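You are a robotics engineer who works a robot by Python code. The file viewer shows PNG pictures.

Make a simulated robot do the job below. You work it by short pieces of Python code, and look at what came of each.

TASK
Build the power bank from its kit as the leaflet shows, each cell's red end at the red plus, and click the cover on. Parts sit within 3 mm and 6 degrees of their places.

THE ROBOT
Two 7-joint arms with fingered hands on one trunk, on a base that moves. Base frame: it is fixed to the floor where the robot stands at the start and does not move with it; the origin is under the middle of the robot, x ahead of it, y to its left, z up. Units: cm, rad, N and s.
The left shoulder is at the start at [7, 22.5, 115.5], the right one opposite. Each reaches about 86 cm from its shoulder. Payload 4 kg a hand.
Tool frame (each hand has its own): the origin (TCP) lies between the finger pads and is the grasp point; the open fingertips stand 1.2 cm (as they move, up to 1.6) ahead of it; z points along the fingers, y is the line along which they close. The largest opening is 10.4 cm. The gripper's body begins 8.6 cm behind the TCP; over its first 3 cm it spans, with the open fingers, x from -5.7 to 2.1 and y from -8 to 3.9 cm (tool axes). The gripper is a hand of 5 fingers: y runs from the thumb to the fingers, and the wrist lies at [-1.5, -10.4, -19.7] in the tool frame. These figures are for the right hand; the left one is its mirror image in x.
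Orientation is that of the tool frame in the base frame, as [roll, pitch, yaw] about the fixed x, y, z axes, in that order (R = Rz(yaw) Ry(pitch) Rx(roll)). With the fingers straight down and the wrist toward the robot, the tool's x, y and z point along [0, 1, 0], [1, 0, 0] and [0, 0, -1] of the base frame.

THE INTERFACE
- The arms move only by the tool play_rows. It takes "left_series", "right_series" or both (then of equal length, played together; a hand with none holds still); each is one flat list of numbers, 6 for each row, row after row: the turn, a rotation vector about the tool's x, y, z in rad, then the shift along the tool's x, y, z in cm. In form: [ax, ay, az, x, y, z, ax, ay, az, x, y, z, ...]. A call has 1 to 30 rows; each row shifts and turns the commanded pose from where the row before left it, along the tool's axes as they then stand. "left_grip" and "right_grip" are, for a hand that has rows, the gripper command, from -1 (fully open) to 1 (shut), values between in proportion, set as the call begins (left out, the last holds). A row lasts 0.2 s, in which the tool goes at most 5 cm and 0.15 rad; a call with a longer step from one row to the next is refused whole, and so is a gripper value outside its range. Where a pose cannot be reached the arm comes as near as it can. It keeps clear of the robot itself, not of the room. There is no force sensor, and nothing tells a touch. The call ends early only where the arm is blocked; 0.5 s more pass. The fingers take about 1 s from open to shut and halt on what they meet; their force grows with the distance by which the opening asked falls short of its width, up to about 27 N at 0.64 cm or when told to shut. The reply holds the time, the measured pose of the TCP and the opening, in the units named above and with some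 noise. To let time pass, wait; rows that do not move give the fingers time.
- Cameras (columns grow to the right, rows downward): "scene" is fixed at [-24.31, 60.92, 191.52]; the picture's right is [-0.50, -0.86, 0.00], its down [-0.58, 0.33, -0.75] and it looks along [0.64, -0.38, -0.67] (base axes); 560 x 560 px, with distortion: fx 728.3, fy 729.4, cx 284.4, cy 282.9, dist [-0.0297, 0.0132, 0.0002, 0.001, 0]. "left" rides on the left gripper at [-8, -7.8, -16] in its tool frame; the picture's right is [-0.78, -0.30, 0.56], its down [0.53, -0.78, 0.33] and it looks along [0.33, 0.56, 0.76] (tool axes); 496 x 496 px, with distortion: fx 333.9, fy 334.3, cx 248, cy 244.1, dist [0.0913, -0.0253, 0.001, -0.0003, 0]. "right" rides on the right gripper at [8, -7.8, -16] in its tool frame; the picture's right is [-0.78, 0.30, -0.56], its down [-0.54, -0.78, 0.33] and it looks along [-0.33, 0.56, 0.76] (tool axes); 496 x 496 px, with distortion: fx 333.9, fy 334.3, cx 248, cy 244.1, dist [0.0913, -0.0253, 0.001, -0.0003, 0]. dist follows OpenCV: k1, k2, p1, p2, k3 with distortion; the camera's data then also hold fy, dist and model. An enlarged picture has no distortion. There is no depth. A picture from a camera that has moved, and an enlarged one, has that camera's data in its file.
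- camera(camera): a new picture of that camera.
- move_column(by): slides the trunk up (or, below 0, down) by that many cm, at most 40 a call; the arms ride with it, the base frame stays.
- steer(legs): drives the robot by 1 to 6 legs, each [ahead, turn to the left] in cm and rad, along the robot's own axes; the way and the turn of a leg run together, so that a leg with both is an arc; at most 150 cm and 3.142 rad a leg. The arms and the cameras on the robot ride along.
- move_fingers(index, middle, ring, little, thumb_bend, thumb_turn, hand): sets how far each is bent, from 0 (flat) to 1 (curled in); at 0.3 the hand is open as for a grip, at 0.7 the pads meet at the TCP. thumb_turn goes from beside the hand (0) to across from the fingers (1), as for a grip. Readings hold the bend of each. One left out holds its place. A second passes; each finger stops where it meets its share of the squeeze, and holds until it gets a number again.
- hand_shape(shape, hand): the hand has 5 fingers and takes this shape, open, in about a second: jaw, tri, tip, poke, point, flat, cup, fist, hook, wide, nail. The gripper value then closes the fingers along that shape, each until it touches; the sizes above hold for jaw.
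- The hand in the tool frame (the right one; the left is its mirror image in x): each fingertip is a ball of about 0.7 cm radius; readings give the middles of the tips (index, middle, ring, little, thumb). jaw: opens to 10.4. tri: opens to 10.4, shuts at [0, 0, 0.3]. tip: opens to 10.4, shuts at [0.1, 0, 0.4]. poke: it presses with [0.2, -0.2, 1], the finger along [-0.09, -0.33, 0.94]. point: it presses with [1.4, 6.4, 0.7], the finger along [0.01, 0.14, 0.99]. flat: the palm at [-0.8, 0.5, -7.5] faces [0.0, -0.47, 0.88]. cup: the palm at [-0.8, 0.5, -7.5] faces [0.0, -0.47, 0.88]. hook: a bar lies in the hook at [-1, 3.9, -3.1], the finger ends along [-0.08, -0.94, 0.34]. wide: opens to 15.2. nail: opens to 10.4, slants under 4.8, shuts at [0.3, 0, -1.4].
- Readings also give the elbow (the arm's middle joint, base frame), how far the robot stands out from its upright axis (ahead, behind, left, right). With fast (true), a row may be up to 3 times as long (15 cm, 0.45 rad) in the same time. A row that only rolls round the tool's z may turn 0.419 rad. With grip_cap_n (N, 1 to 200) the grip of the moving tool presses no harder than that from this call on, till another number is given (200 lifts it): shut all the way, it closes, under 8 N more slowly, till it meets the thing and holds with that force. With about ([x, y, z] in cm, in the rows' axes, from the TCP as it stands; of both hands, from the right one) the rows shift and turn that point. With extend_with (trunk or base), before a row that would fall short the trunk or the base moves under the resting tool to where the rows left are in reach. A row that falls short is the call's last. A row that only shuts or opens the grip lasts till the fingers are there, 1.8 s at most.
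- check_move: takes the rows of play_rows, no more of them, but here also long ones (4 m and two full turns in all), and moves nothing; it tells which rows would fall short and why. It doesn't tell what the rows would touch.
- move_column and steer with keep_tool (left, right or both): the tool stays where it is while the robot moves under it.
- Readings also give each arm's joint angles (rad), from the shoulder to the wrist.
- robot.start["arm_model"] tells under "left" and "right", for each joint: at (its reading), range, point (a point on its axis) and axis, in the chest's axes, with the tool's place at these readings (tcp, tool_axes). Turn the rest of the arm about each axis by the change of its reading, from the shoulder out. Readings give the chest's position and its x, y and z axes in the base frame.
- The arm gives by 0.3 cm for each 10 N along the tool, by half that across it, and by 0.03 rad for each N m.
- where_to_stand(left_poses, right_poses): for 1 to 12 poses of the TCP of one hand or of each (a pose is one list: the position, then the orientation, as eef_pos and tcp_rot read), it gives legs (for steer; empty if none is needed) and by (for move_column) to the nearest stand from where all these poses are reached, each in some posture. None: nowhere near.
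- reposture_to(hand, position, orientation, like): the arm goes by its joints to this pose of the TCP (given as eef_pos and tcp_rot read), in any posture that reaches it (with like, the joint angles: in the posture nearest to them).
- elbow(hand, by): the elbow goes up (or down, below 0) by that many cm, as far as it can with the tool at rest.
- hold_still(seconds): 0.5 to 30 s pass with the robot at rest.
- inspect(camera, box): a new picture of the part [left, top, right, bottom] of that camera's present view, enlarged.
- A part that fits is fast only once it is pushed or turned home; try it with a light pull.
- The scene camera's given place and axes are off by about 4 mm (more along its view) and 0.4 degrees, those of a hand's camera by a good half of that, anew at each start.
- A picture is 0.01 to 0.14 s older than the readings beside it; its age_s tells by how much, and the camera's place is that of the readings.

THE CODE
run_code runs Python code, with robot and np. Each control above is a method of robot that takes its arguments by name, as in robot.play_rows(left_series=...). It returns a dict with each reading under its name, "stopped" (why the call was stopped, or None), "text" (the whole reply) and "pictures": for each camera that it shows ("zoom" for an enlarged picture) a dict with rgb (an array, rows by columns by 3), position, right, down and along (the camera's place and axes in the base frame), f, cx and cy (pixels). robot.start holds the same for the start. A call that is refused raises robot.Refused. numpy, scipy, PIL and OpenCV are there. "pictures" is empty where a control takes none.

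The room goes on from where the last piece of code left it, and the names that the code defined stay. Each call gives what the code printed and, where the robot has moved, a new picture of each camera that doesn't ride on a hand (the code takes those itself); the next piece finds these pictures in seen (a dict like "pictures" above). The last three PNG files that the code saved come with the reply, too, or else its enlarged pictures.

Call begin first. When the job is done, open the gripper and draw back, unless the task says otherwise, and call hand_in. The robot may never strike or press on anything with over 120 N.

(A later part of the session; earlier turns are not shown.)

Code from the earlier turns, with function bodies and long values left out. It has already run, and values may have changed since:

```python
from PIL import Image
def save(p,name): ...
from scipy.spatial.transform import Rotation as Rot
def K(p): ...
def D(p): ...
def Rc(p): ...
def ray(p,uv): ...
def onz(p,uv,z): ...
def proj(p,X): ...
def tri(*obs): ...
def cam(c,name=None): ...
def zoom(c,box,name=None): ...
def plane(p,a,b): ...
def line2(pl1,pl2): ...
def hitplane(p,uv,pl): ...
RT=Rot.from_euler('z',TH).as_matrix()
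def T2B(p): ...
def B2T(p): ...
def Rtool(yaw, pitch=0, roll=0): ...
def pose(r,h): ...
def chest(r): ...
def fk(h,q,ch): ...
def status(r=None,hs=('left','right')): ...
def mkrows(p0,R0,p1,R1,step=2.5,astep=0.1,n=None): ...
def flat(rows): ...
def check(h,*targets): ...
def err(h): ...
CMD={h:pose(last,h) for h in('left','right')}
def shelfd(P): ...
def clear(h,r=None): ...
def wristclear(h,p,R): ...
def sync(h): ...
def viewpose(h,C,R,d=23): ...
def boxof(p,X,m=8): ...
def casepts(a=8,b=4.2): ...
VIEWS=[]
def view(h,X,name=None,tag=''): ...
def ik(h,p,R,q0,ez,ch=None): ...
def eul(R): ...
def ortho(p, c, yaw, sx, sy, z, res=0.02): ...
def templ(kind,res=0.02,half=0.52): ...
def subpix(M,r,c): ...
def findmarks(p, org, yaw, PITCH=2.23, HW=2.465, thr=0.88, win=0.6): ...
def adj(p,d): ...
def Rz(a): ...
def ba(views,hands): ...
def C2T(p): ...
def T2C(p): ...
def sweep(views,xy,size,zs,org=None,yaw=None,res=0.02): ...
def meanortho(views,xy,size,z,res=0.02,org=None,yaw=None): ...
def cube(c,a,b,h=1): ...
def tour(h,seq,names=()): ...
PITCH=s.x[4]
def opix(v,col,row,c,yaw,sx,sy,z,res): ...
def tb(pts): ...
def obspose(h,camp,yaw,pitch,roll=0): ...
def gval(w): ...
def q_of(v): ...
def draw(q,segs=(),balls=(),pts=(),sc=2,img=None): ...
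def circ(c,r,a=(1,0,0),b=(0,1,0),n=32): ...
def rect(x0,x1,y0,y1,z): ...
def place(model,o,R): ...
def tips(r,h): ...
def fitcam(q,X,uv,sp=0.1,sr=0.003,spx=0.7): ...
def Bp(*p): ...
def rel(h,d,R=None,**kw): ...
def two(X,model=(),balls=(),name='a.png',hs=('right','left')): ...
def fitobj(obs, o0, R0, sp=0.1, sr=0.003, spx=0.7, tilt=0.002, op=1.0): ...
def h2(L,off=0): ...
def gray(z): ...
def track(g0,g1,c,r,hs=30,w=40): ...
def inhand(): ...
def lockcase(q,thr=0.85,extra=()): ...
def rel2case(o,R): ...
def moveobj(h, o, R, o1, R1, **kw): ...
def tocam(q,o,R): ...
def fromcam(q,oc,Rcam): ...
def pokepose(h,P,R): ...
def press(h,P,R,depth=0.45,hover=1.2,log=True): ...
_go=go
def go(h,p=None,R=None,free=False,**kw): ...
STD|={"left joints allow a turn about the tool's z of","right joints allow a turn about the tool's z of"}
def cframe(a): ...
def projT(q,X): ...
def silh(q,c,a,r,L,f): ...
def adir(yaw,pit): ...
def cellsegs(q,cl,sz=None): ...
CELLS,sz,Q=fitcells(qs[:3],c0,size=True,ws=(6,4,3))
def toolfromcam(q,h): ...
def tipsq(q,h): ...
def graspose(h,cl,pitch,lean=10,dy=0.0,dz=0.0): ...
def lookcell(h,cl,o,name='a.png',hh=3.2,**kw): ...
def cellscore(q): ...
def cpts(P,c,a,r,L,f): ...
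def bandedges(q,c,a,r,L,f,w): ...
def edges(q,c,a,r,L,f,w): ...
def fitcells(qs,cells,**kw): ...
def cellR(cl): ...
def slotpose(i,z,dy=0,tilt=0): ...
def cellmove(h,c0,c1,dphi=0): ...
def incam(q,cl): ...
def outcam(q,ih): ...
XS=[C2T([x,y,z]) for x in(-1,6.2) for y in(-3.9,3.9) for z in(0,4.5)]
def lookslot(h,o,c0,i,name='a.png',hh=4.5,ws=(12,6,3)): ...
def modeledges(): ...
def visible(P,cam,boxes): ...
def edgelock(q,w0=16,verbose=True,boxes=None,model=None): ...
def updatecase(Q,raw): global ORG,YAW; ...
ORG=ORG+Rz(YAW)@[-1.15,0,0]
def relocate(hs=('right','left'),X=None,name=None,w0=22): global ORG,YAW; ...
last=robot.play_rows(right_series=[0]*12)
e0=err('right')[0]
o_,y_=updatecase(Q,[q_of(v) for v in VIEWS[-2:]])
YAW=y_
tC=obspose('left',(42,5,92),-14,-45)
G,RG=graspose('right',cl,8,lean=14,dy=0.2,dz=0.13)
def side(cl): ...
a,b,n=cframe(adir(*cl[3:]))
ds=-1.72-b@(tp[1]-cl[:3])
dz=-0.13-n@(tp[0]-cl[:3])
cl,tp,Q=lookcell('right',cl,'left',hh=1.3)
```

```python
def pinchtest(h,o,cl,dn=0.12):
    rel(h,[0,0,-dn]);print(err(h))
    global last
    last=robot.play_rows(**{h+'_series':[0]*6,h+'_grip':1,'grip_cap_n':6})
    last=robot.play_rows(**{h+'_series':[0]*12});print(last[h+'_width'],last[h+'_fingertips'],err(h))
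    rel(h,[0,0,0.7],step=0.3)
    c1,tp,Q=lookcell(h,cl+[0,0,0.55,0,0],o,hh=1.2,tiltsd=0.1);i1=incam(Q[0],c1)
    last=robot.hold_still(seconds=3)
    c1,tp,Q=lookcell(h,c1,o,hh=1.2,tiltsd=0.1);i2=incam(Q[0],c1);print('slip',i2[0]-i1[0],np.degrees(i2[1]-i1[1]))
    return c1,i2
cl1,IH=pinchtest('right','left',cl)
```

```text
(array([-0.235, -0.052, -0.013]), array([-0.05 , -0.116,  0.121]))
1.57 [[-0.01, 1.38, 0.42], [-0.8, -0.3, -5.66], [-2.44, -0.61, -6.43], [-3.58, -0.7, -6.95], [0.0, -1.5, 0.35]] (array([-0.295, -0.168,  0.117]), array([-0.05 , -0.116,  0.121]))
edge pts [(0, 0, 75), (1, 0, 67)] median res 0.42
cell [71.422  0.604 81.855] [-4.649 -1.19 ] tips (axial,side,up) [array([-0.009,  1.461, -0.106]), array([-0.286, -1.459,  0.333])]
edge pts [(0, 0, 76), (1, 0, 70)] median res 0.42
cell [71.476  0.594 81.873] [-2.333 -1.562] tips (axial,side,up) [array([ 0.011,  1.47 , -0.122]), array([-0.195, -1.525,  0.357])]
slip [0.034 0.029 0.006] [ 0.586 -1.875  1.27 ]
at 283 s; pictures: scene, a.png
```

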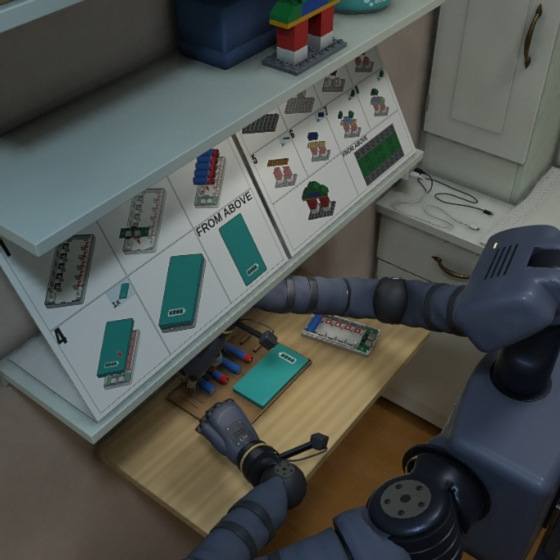

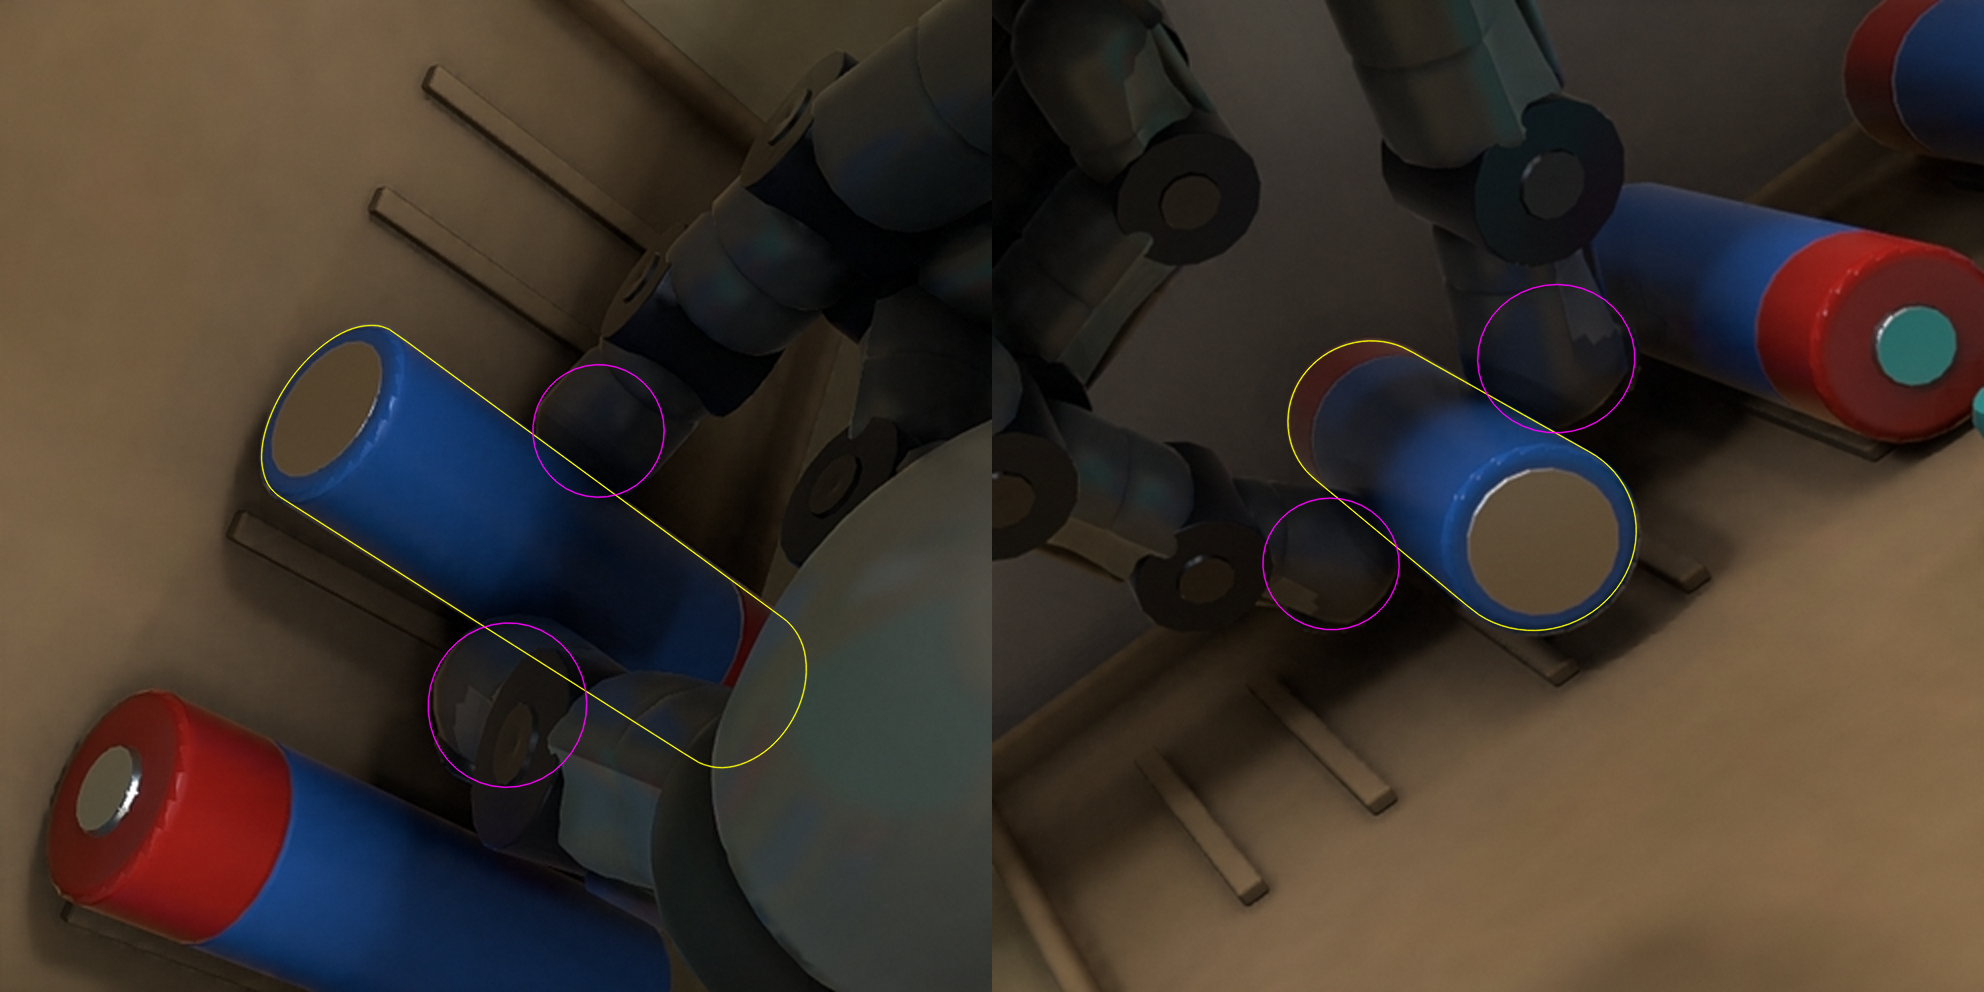

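```python
for k in range(2):
    last=robot.hold_still(seconds=3);print(last['right_width'],last['right_fingertips'])
    cl1,tp,Q=lookcell('right',cl1,'left',hh=1.2,tiltsd=0.1);i2=incam(Q[0],cl1);print('slip',i2[0]-IH[0],np.degrees(i2[1]-IH[1]));IH=i2
```

```text
1.7 [[0.02, 1.49, 0.35], [-0.78, -0.26, -5.38], [-2.48, -0.57, -6.1], [-3.62, -0.72, -6.72], [0.0, -1.55, 0.3]]
edge pts [(0, 0, 74), (1, 0, 68)] median res 0.38
cell [71.443  0.599 81.879] [-3.029 -1.578] tips (axial,side,up) [array([ 0.022,  1.471, -0.13 ]), array([-0.148, -1.527,  0.349])]
slip [-0.013 -0.016 -0.022] [-0.263  0.578 -0.282]
1.7 [[0.02, 1.49, 0.35], [-0.78, -0.26, -5.38], [-2.48, -0.57, -6.1], [-3.62, -0.72, -6.72], [0.0, -1.55, 0.3]]
edge pts [(0, 0, 72), (1, 0, 71)] median res 0.49
cell [71.458  0.598 81.861] [-3.755 -1.501] tips (axial,side,up) [array([ 0.   ,  1.463, -0.11 ]), array([-0.131, -1.536,  0.371])]
slip [-0.01  -0.004  0.02 ] [-0.208  0.587 -0.367]
at 289 s; pictures: scene, a.png
```

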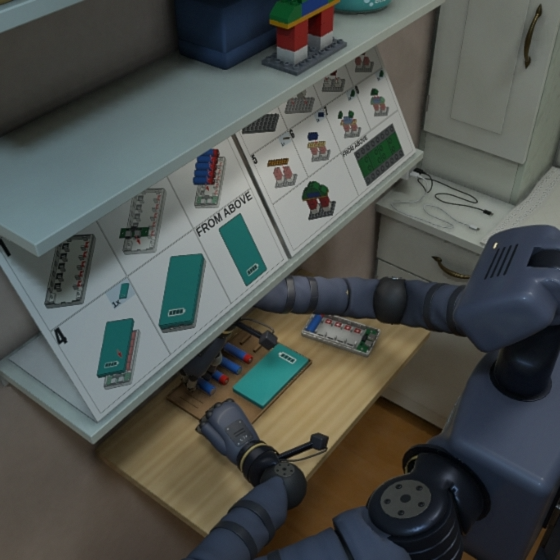

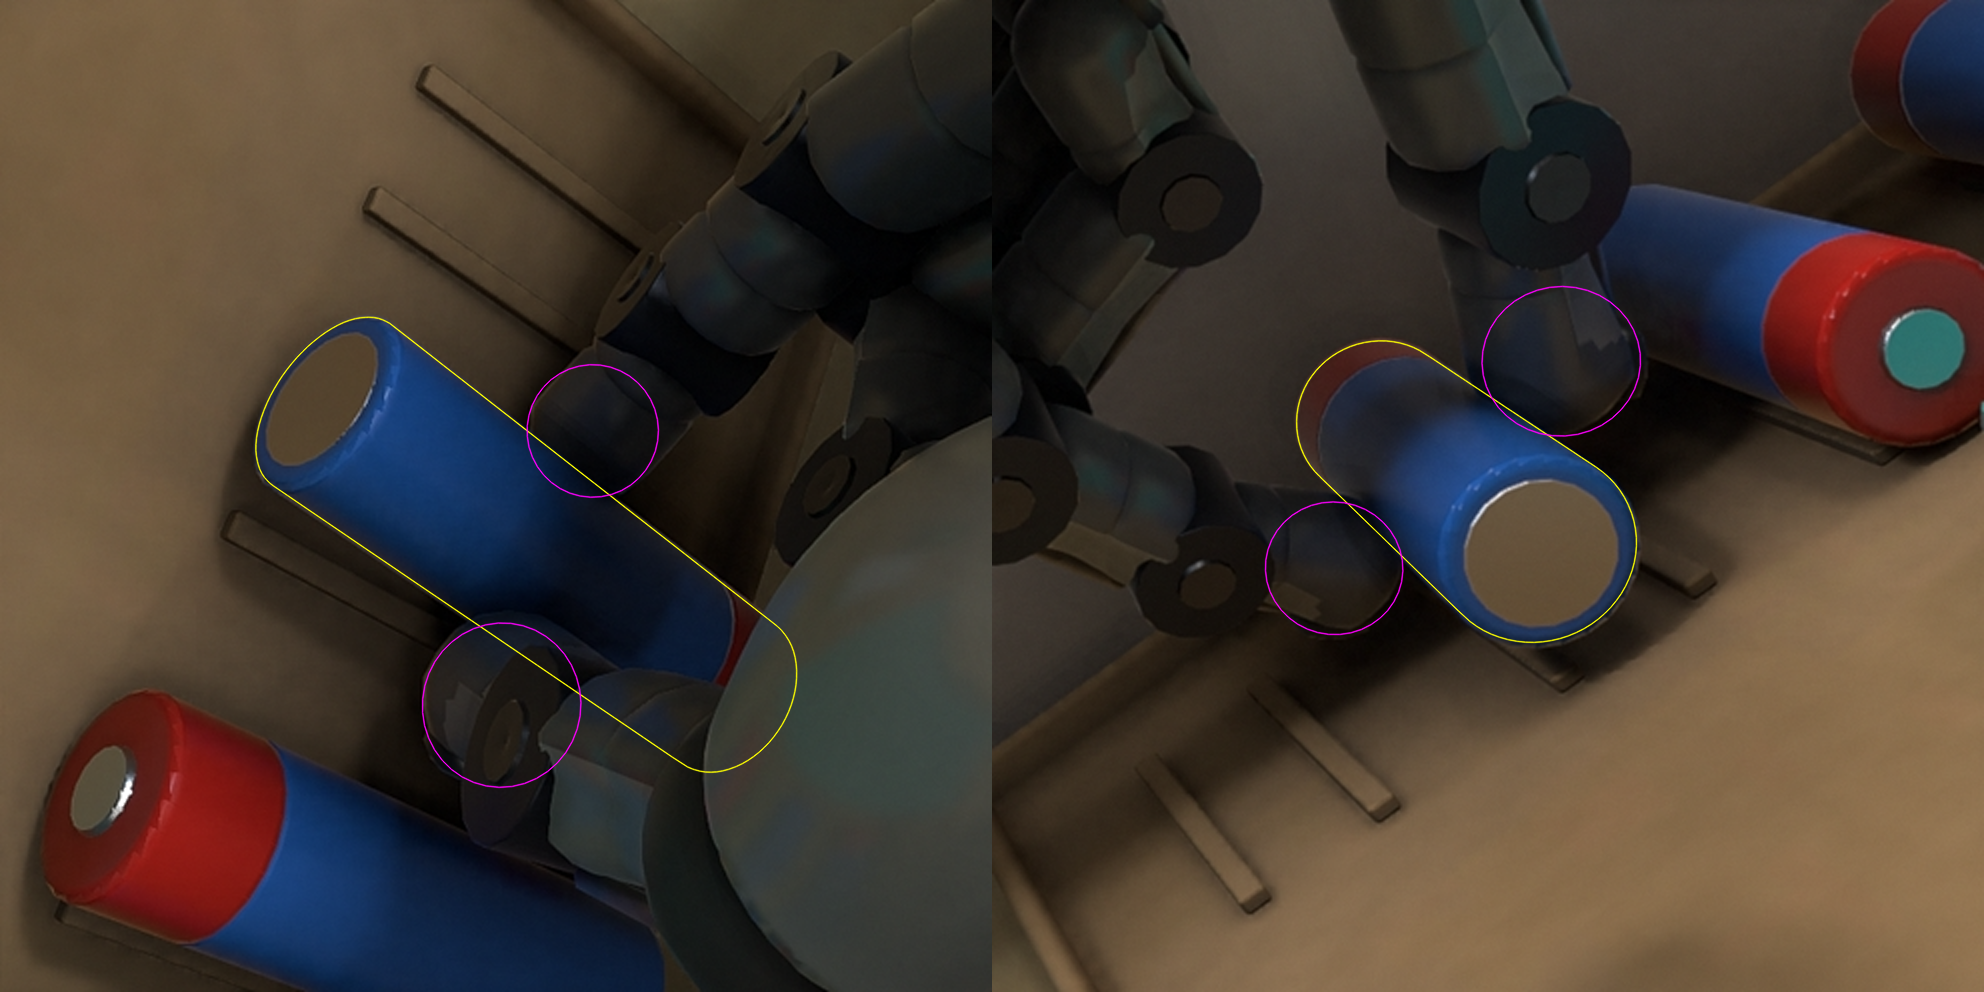

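```python
from scipy.spatial.transform import Slerp
from scipy.interpolate import CubicSpline
def glide(h,wps,vmax=1.1,amax=0.045):
    # smooth start and stop through waypoints (table frame)
    global last
    P=[CMD[h][0]]+[T2B(w[0]) for w in wps];Rs=[CMD[h][1]]+[w[1] for w in wps]
    d=[max(np.linalg.norm(P[i+1]-P[i])/vmax,Rot.from_matrix(Rs[i].T@Rs[i+1]).magnitude()/amax,0.2) for i in range(len(wps))];T=np.r_[0,np.cumsum(d)]
    sl=Slerp(T,Rot.from_matrix(Rs));P=np.array(P);done=0
    nc=int(np.ceil(T[-1]/26))
    for cidx in range(nc):
        t0,t1=T[-1]*cidx/nc,T[-1]*(cidx+1)/nc;n=int(np.ceil(t1-t0))+3
        v=np.minimum(np.minimum(np.arange(1,n+1),np.arange(n,0,-1))/3.5,1);ts=t0+(t1-t0)*np.cumsum(v)/v.sum();ts[-1]=min(t1,T[-1])
        rows=[];p0,R0=CMD[h]
        for t in ts:
            p1=np.array([np.interp(t,T,P[:,k]) for k in range(3)]);R1=sl(min(t,T[-1])).as_matrix();rows+=mkrows(p0,R0,p1,R1,n=1);p0,R0=p1,R1
        last=robot.play_rows(**{h+'_series':flat(rows)});CMD[h]=(p0,R0)
        ex={k:v for k,v in last.items() if k not in STD}
        if last['stopped'] or ex: print('STOP/extra',last['stopped'],ex)
        print('glide',h,last[h+'_width'],'clear',clear(h),'elbow',B2T(last[h+'_elbow']),*err(h))
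        if last['stopped']: sync(h);return
tS=cellmove('right',cl1,slotpose(3,3.3),-30);print(tS[0],(RT.T@tS[1])[:,2],wristclear('right',*tS))
pu=(B2T(CMD['right'][0])+[0,0,2.0],CMD['right'][1]);mid=([66,-12,84.3],Rtool(52,-6,-13))
ck=check('right',pu,mid,tS);print(ck)
if ck.startswith('every'): glide('right',[pu,mid,tS])
status(hs=['right'])
view('right',XS,None,'x');q=edgelock(q_of(VIEWS[-1]));c=outcam(q,IH);print(T2C(c[:3]),np.degrees(c[3:]-[YAW-np.pi/2,0]))
Image.fromarray(draw(q,cellsegs(q,c))).save('a.png')
```

```text
[ 61.567 -27.719  84.223] [ 0.399 -0.18  -0.899] (array([ 44.302, -27.21 ,  98.371]), 13.74963602457586)
every row is in reach
right fingertips at the last pose, as now bent (base frame): [[68.6, -1.3, 84.3], [65.0, -2.8, 89.0], [65.2, -4.4, 89.9], [65.4, -5.4, 90.6], [66.2, -2.7, 83.2]]
glide right 1.8 clear 6.0 elbow [ 38.288 -44.254  89.98 ] [-0.21  -0.135 -0.275] [ 0.186 -0.021 -0.204]
glide right 1.8 clear 14.1 elbow [ 26.832 -50.832  88.06 ] [-0.179 -0.183 -0.323] [-0.222 -0.255 -0.086]
right tcp [ 61.388 -27.901  83.9  ] yaw 9.5 z [0.403, -0.184, -0.897] w 1.8 wrist [ 44.071 -27.25   98.111] elbow [ 26.713 -50.918  87.95 ] q [0.356, 0.85, -0.583, 2.34, 0.096, -1.346, 0.719]
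base [11.09, -0.15, 0.392] chest [ 10.416  -4.303 108.56 ] stopped None t 297.2
edgelock shift [1. 3.] pts 411 of 482 med res 0.53 [-0.004 -0.055 -0.049] [0.088 0.009 0.064]
[ 2.06  -0.369  3.246] [0.018 0.156]
at 297 s; pictures: scene, a.png
```

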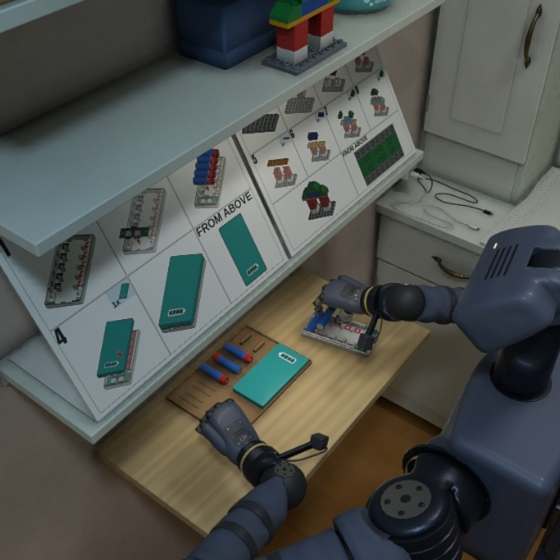

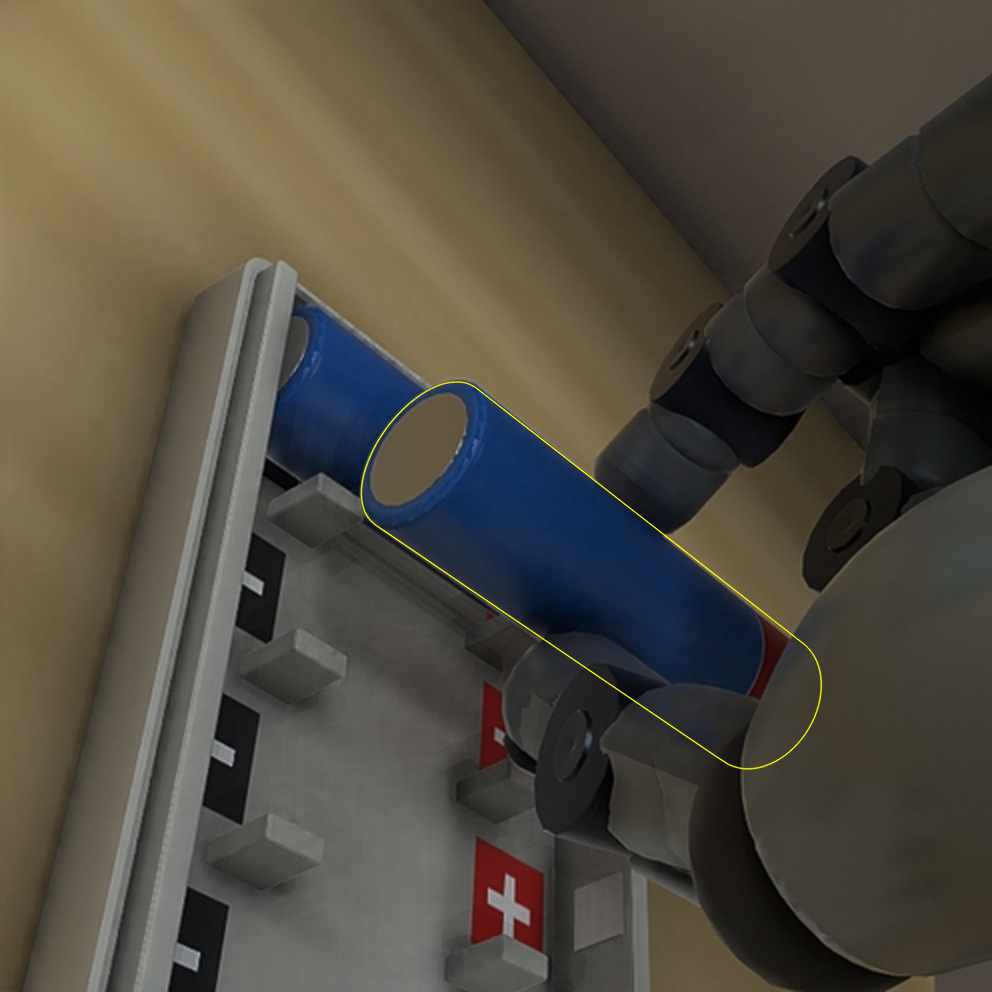

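```python
print('right cam',B2T(VIEWS[-1]['z']['position']))
tO=obspose('left',(34,-12.5,91.5),-24,-45);print(tO[0],check('left',tO))
go('left',*tO,free=True,step=2.0);status(hs=['left'])
if last['left_elbow'][2]<89: last=robot.elbow(hand='left',by=float(92-last['left_elbow'][2]))
c,Q=lookslot('right','left',None,3,hh=4.2,name='b.png');IH=incam(Q[0],c)
t=cellmove('right',c,slotpose(3,2.4,0.02));go('right',*t,step=0.3);print(err('right'))
c,Q=lookslot('right','left',None,3,hh=3.3);IH=incam(Q[0],c)
print('tips',[T2C(t)-[2.22,0,0] for t in tipsq(Q[0],'right')])
```

```text
right cam [ 47.394 -18.416  93.38 ]
[ 52.628 -12.037  85.702] every row is in reach
left fingertips at the last pose, as now bent (base frame): [[48.8, 8.6, 89.8], [48.7, 10.2, 89.6], [48.2, 11.6, 89.7], [47.9, 12.9, 90.1], [53.1, 7.1, 88.6]]
large error left [-0.151 -0.008  0.448] [-0.063  0.141  0.108]
 -> [ 0.01  -0.064 -0.072] [-0.063  0.141  0.108]
left tcp [ 52.638 -12.101  85.63 ] yaw -23.8 z [0.645, -0.287, -0.708] w 9.6 wrist [33.716 -2.136 92.181] elbow [45.048 26.779 92.859] q [1.066, 0.326, -1.813, 2.265, -0.48, -1.581, 1.559]
base [11.09, -0.15, 0.392] chest [ 10.302  -4.342 108.69 ] stopped None t 300.4
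edgelock shift [1. 2.] pts 615 of 696 med res 0.51 [ 0.003 -0.046 -0.04 ] [ 0.086 -0.016  0.102]
edgelock shift [-4. -6.] pts 551 of 629 med res 0.51 [ 0.139  0.134 -0.058] [-0.065 -0.119  0.118]
edge pts [(0, 0, 59), (1, 0, 29)] median res 0.14
cell in case [-0.157 -0.375  3.202] yaw,tilt [ 0.005 -0.174] in-hand predicted [-0.151 -0.358  3.245]
(array([-0.271, -0.247, -0.24 ]), array([ 0.058, -0.154, -0.037]))
edgelock shift [-2. -3.] pts 571 of 695 med res 0.51 [ 0.047  0.091 -0.014] [ 0.031 -0.009  0.033]
edgelock shift [-3. -6.] pts 559 of 629 med res 0.52 [ 0.15   0.15  -0.006] [-0.032 -0.091  0.066]
edge pts [(0, 0, 44), (1, 0, 39)] median res 0.23
cell in case [-0.059 -0.109  2.411] yaw,tilt [-0.605 -0.126] in-hand predicted [-0.123 -0.04   2.453]
tips [array([ 1.125, -0.105,  3.056]), array([-1.603,  0.14 ,  2.245])]
at 302 s; pictures: scene, b.png, a.png
```

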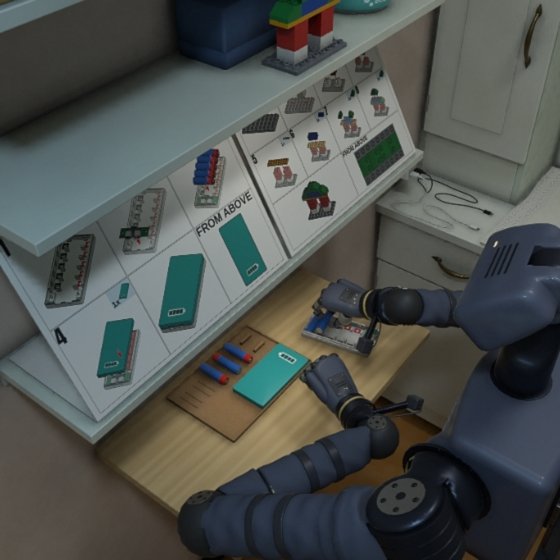

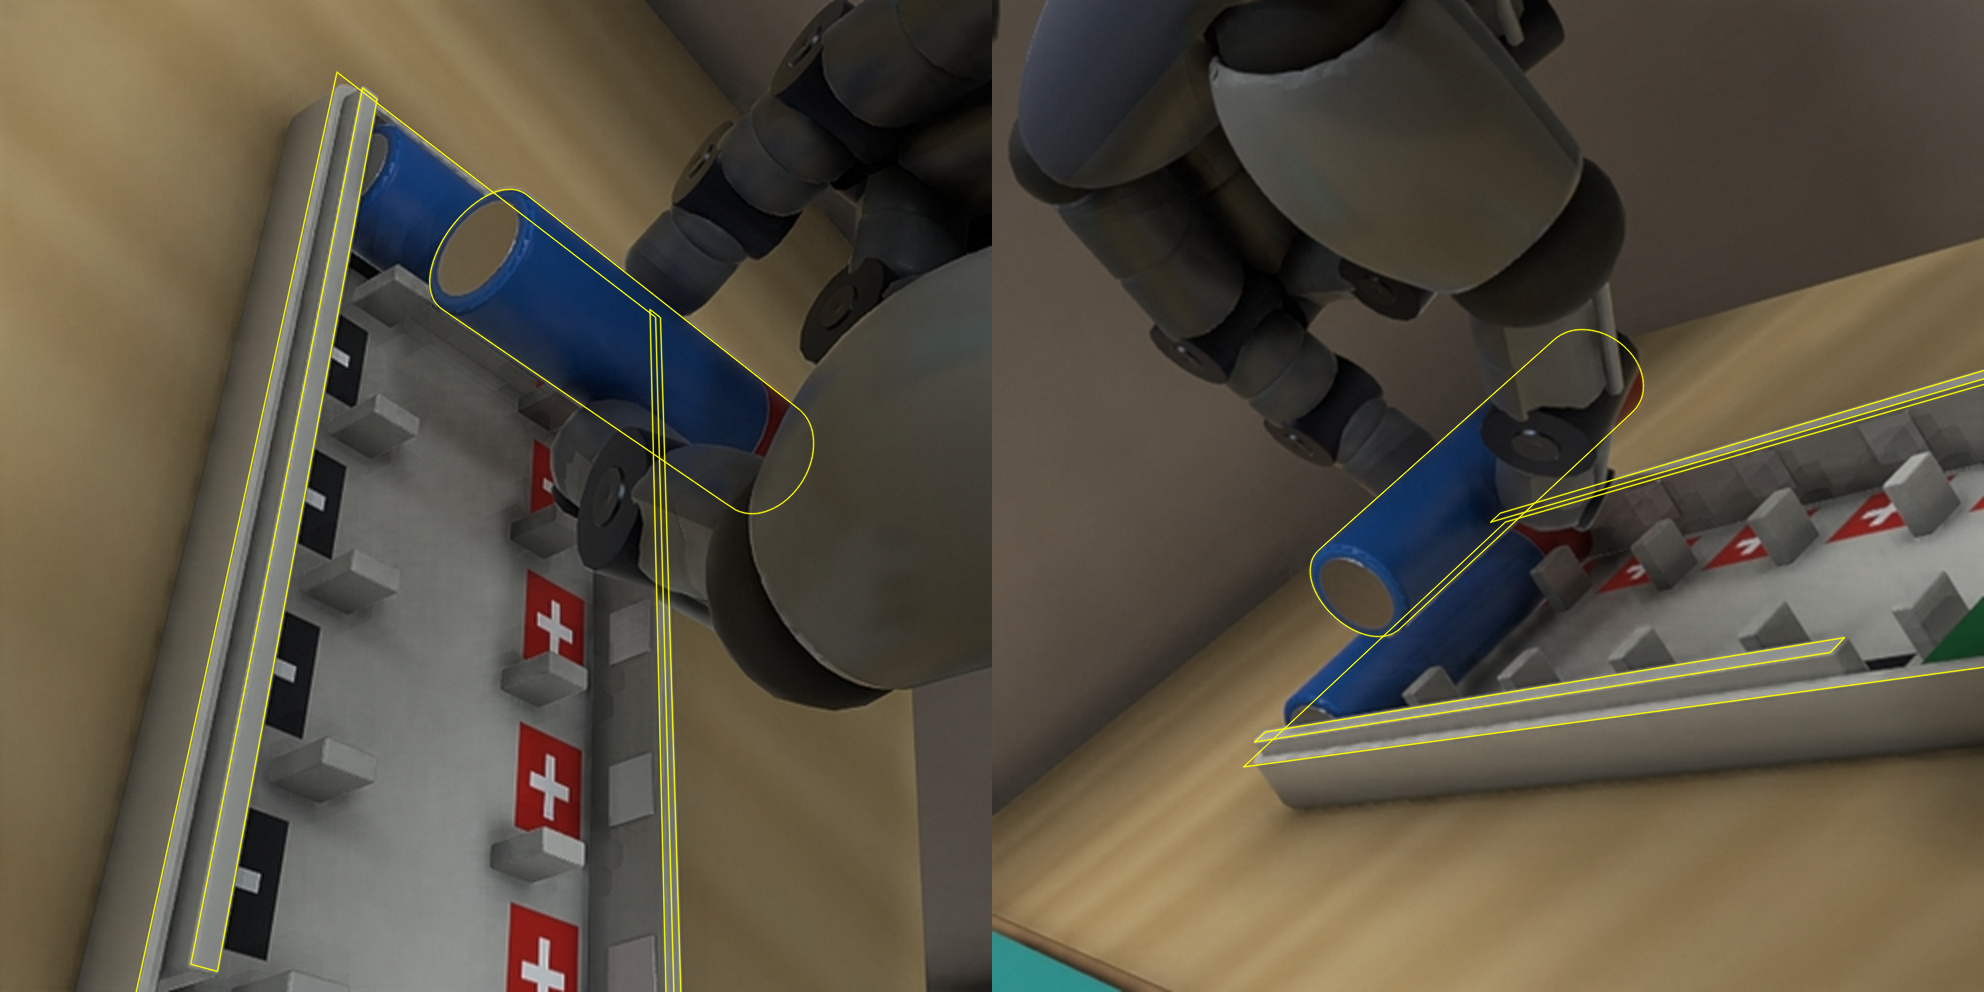

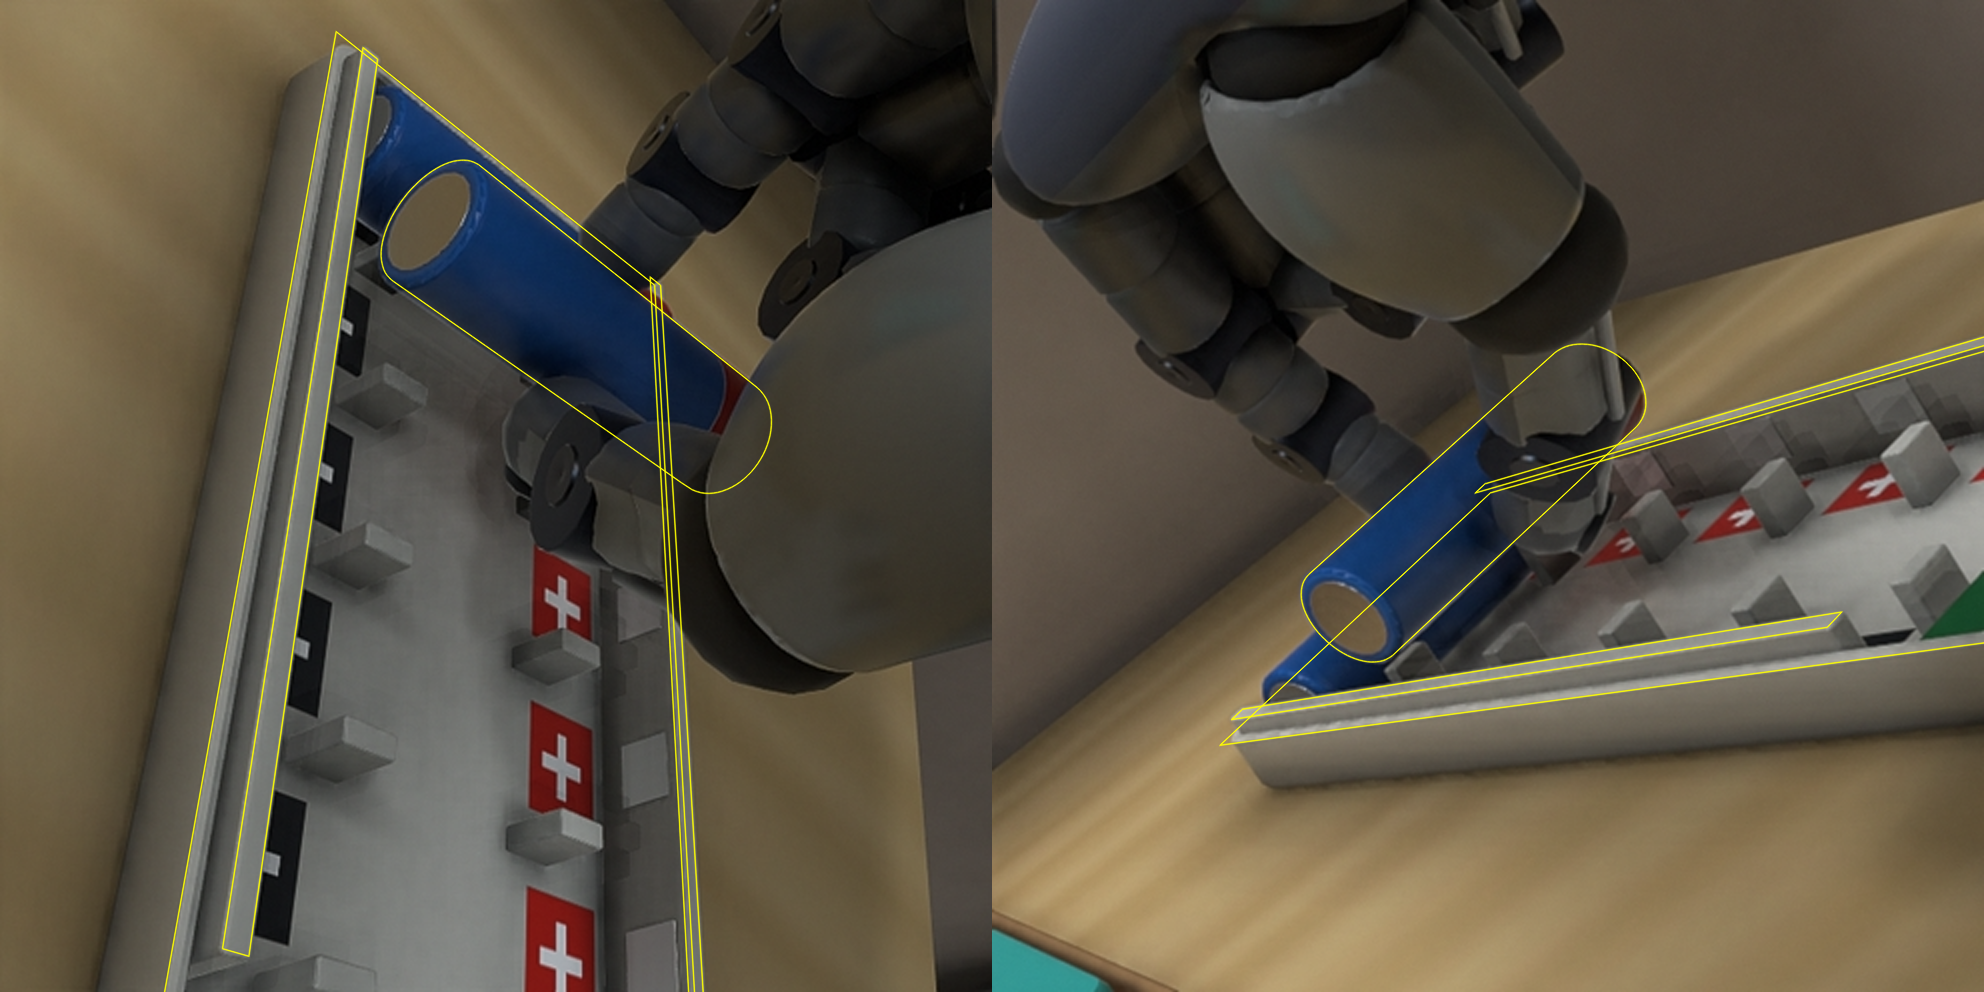

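```python
def offs(c,i): 
    return T2C(c[:3])-[(i-2)*PITCH,0,0],np.degrees((c[3]-YAW+np.pi/2+np.pi)%(2*np.pi)-np.pi),np.degrees(c[4])
def servo(h,o,c,i,z,n=3,tol=0.045,ty=0.015,hh=3.3):
    global IH
    for k in range(n):
        d,yw,tl=offs(c,i)
        if abs(d[1]-ty)<tol and abs(d[0])<0.12 and abs(d[2]-z)<0.12 and abs(yw)<1.2 and abs(tl)<1.2: break
        go(h,*cellmove(h,c,slotpose(i,z,ty)),step=0.2)
        c,Q=lookslot(h,o,None,i,hh=hh);IH=incam(Q[0],c)
    return c
c=servo('right','left',c,3,2.33)
d,yw,tl=offs(c,3)
if abs(d[1]-0.015)<0.06:
    rel('right',Rz(YAW)@[-d[0]*0.7,0.015-d[1],1.8-d[2]],step=0.13);print(err('right'))
    c,Q=lookslot('right','left',None,3,hh=2.8);IH=incam(Q[0],c)
```

```text
edgelock shift [-3.  1.] pts 578 of 701 med res 0.52 [0.057 0.007 0.077] [ 0.052  0.012 -0.007]
edgelock shift [-3. -6.] pts 555 of 629 med res 0.54 [0.125 0.164 0.005] [-0.012 -0.045  0.057]
edge pts [(0, 0, 55), (1, 0, 23)] median res 0.49
cell in case [0.001 0.036 2.402] yaw,tilt [-1.658  0.528] in-hand predicted [-0.024  0.024  2.402]
edgelock shift [-2.  3.] pts 582 of 701 med res 0.56 [ 0.016 -0.014  0.15 ] [-0.001  0.     0.034]
edgelock shift [-2. -7.] pts 554 of 629 med res 0.52 [0.147 0.16  0.014] [-0.035 -0.091  0.049]
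edge pts [(0, 0, 55), (1, 0, 34)] median res 0.52
cell in case [0.044 0.035 2.368] yaw,tilt [ 0.664 -0.172] in-hand predicted [0.036 0.073 2.392]
large error right [-0.304 -0.051 -0.432] [ 0.304 -0.22  -0.34 ]
(array([-0.304, -0.051, -0.432]), array([ 0.304, -0.22 , -0.34 ]))
edgelock shift [-7.  2.] pts 552 of 704 med res 0.51 [ 0.083 -0.044  0.117] [-0.138  0.286  0.366]
edgelock shift [-5. -4.] pts 533 of 629 med res 0.54 [0.113 0.168 0.112] [0.234 0.144 0.161]
edge pts [(0, 0, 38), (1, 0, 28)] median res 0.22
cell in case [-0.041  0.037  1.665] yaw,tilt [ 2.374 -5.902] in-hand predicted [-0.013 -0.     1.649]
at 304 s; pictures: scene, a.png
```

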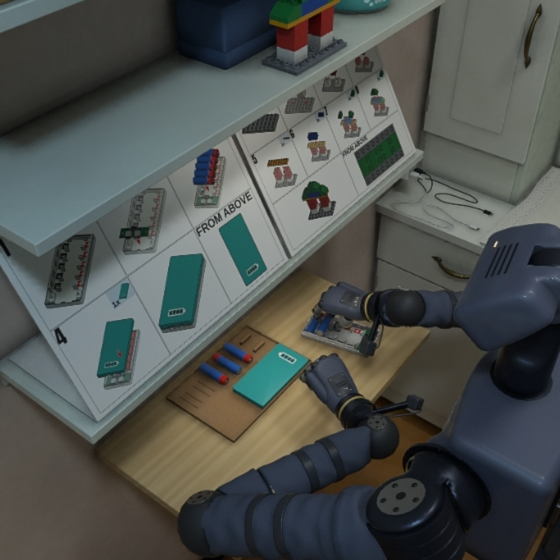

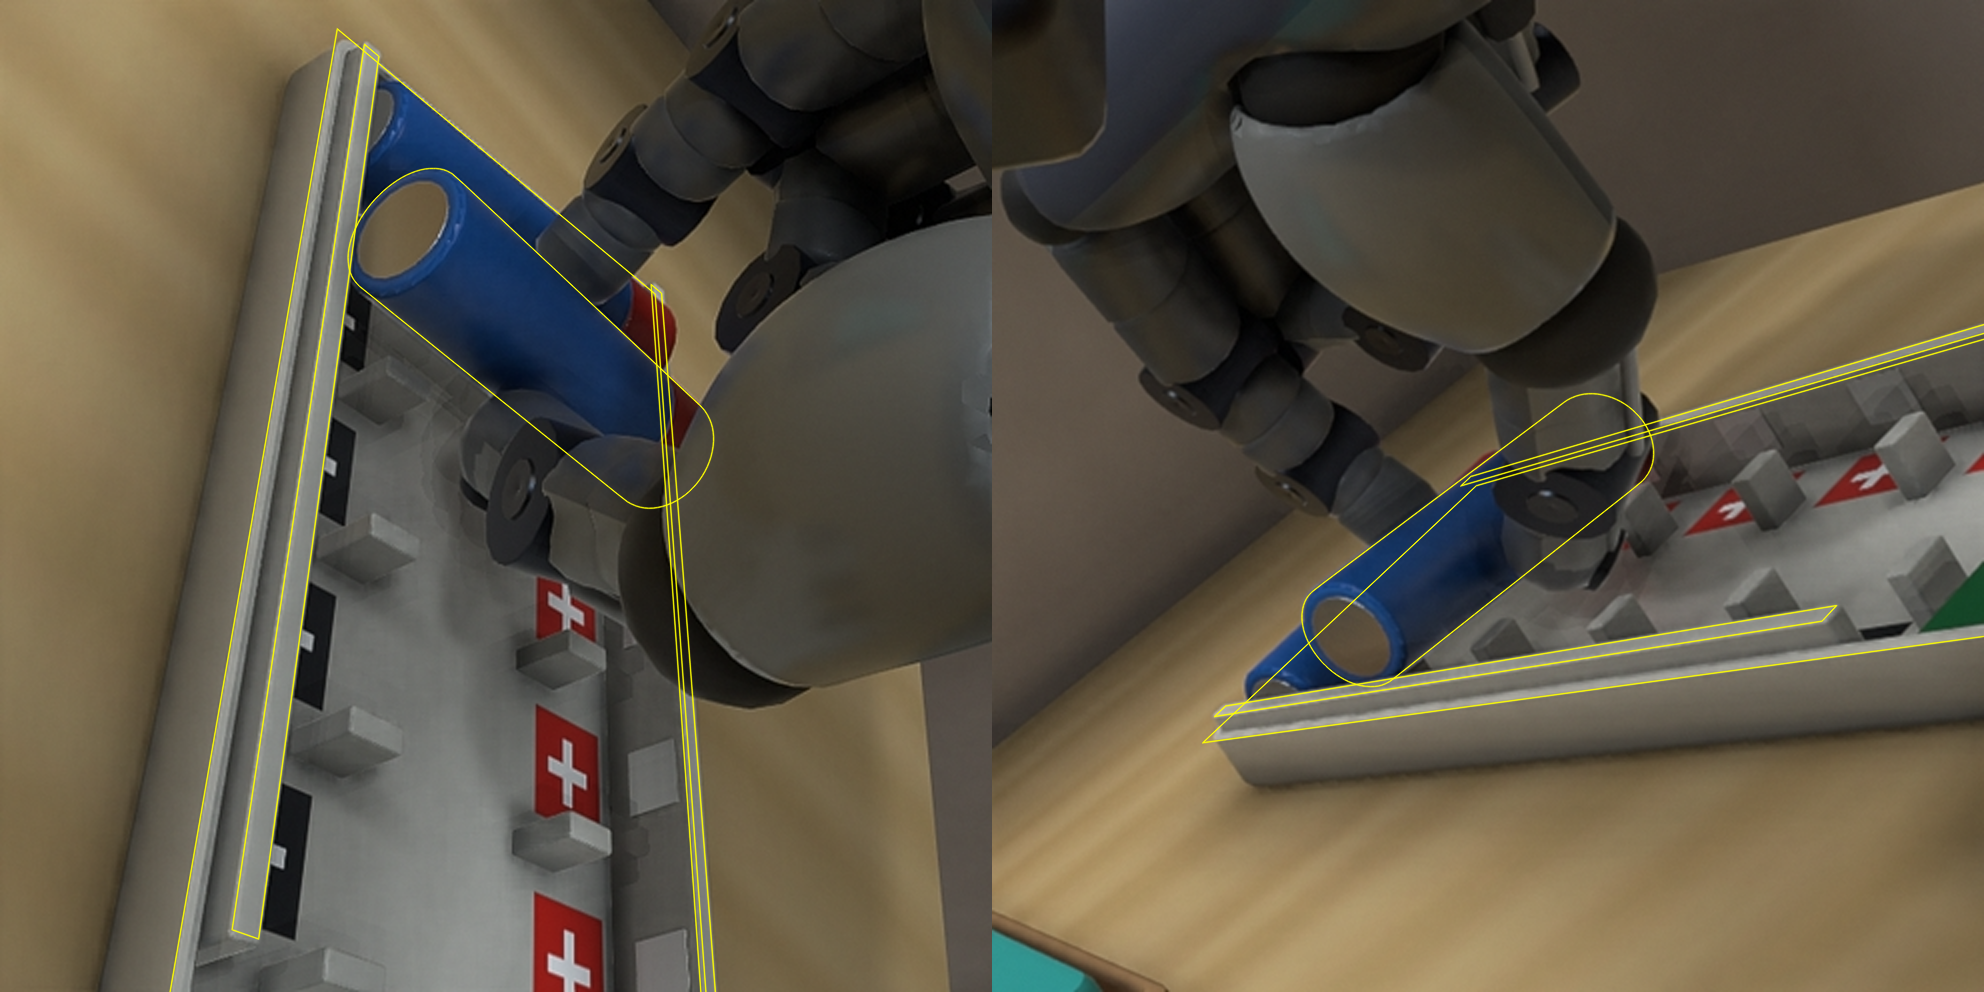

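```python
go('right',*cellmove('right',c,slotpose(3,2.3,-0.02)),step=0.15,astep=0.025)
c,Q=lookslot('right','left',None,3,hh=3.2);IH=incam(Q[0],c)
c=servo('right','left',c,3,2.3,ty=-0.02,tol=0.035)
d,yw,tl=offs(c,3)
if abs(d[1]+0.02)<0.05:
    rel('right',Rz(YAW)@[-d[0]*0.7,-0.02-d[1],1.9-d[2]],step=0.1);print(err('right'))
    c,Q=lookslot('right','left',None,3,hh=2.8);IH=incam(Q[0],c)
```

```text
edgelock shift [-3.  1.] pts 568 of 689 med res 0.52 [-0.059  0.016  0.19 ] [-0.113  0.304  0.214]
edgelock shift [-5. -3.] pts 549 of 629 med res 0.52 [0.115 0.169 0.144] [0.271 0.181 0.158]
edge pts [(0, 0, 56), (1, 0, 40)] median res 0.33
cell in case [ 0.19  -0.222  2.318] yaw,tilt [-1.727  3.898] in-hand predicted [ 0.135 -0.153  2.348]
edgelock shift [-9.  5.] pts 500 of 696 med res 0.65 [-0.032 -0.261  0.022] [-0.478  0.656 -0.399]
edgelock shift [-6. -3.] pts 560 of 629 med res 0.52 [0.068 0.17  0.138] [0.28  0.251 0.199]
edge pts [(0, 0, 46), (1, 0, 38)] median res 0.83
cell in case [0.075 0.005 2.284] yaw,tilt [-2.261  2.779] in-hand predicted [-0.095  0.183  2.43 ]
edgelock shift [-8. -1.] pts 514 of 714 med res 0.64 [-0.062 -0.152  0.109] [-0.629  0.645 -0.268]
edgelock shift [-5. -3.] pts 552 of 629 med res 0.54 [0.142 0.164 0.137] [0.253 0.124 0.164]
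edge pts [(0, 0, 43), (1, 0, 39)] median res 0.44
cell in case [-0.049 -0.095  2.34 ] yaw,tilt [ 1.162 -0.801] in-hand predicted [ 0.012 -0.11   2.311]
edgelock shift [0. 3.] pts 574 of 710 med res 0.52 [-0.064 -0.092  0.1  ] [-0.166  0.307  0.336]
edgelock shift [-5. -4.] pts 550 of 629 med res 0.56 [0.095 0.193 0.204] [0.292 0.258 0.125]
edge pts [(0, 0, 42), (1, 0, 38)] median res 0.20
cell in case [-0.003  0.058  2.275] yaw,tilt [ 1.336 -1.735] in-hand predicted [ 0.112 -0.06   2.169]
at 308 s; pictures: scene, a.png
```

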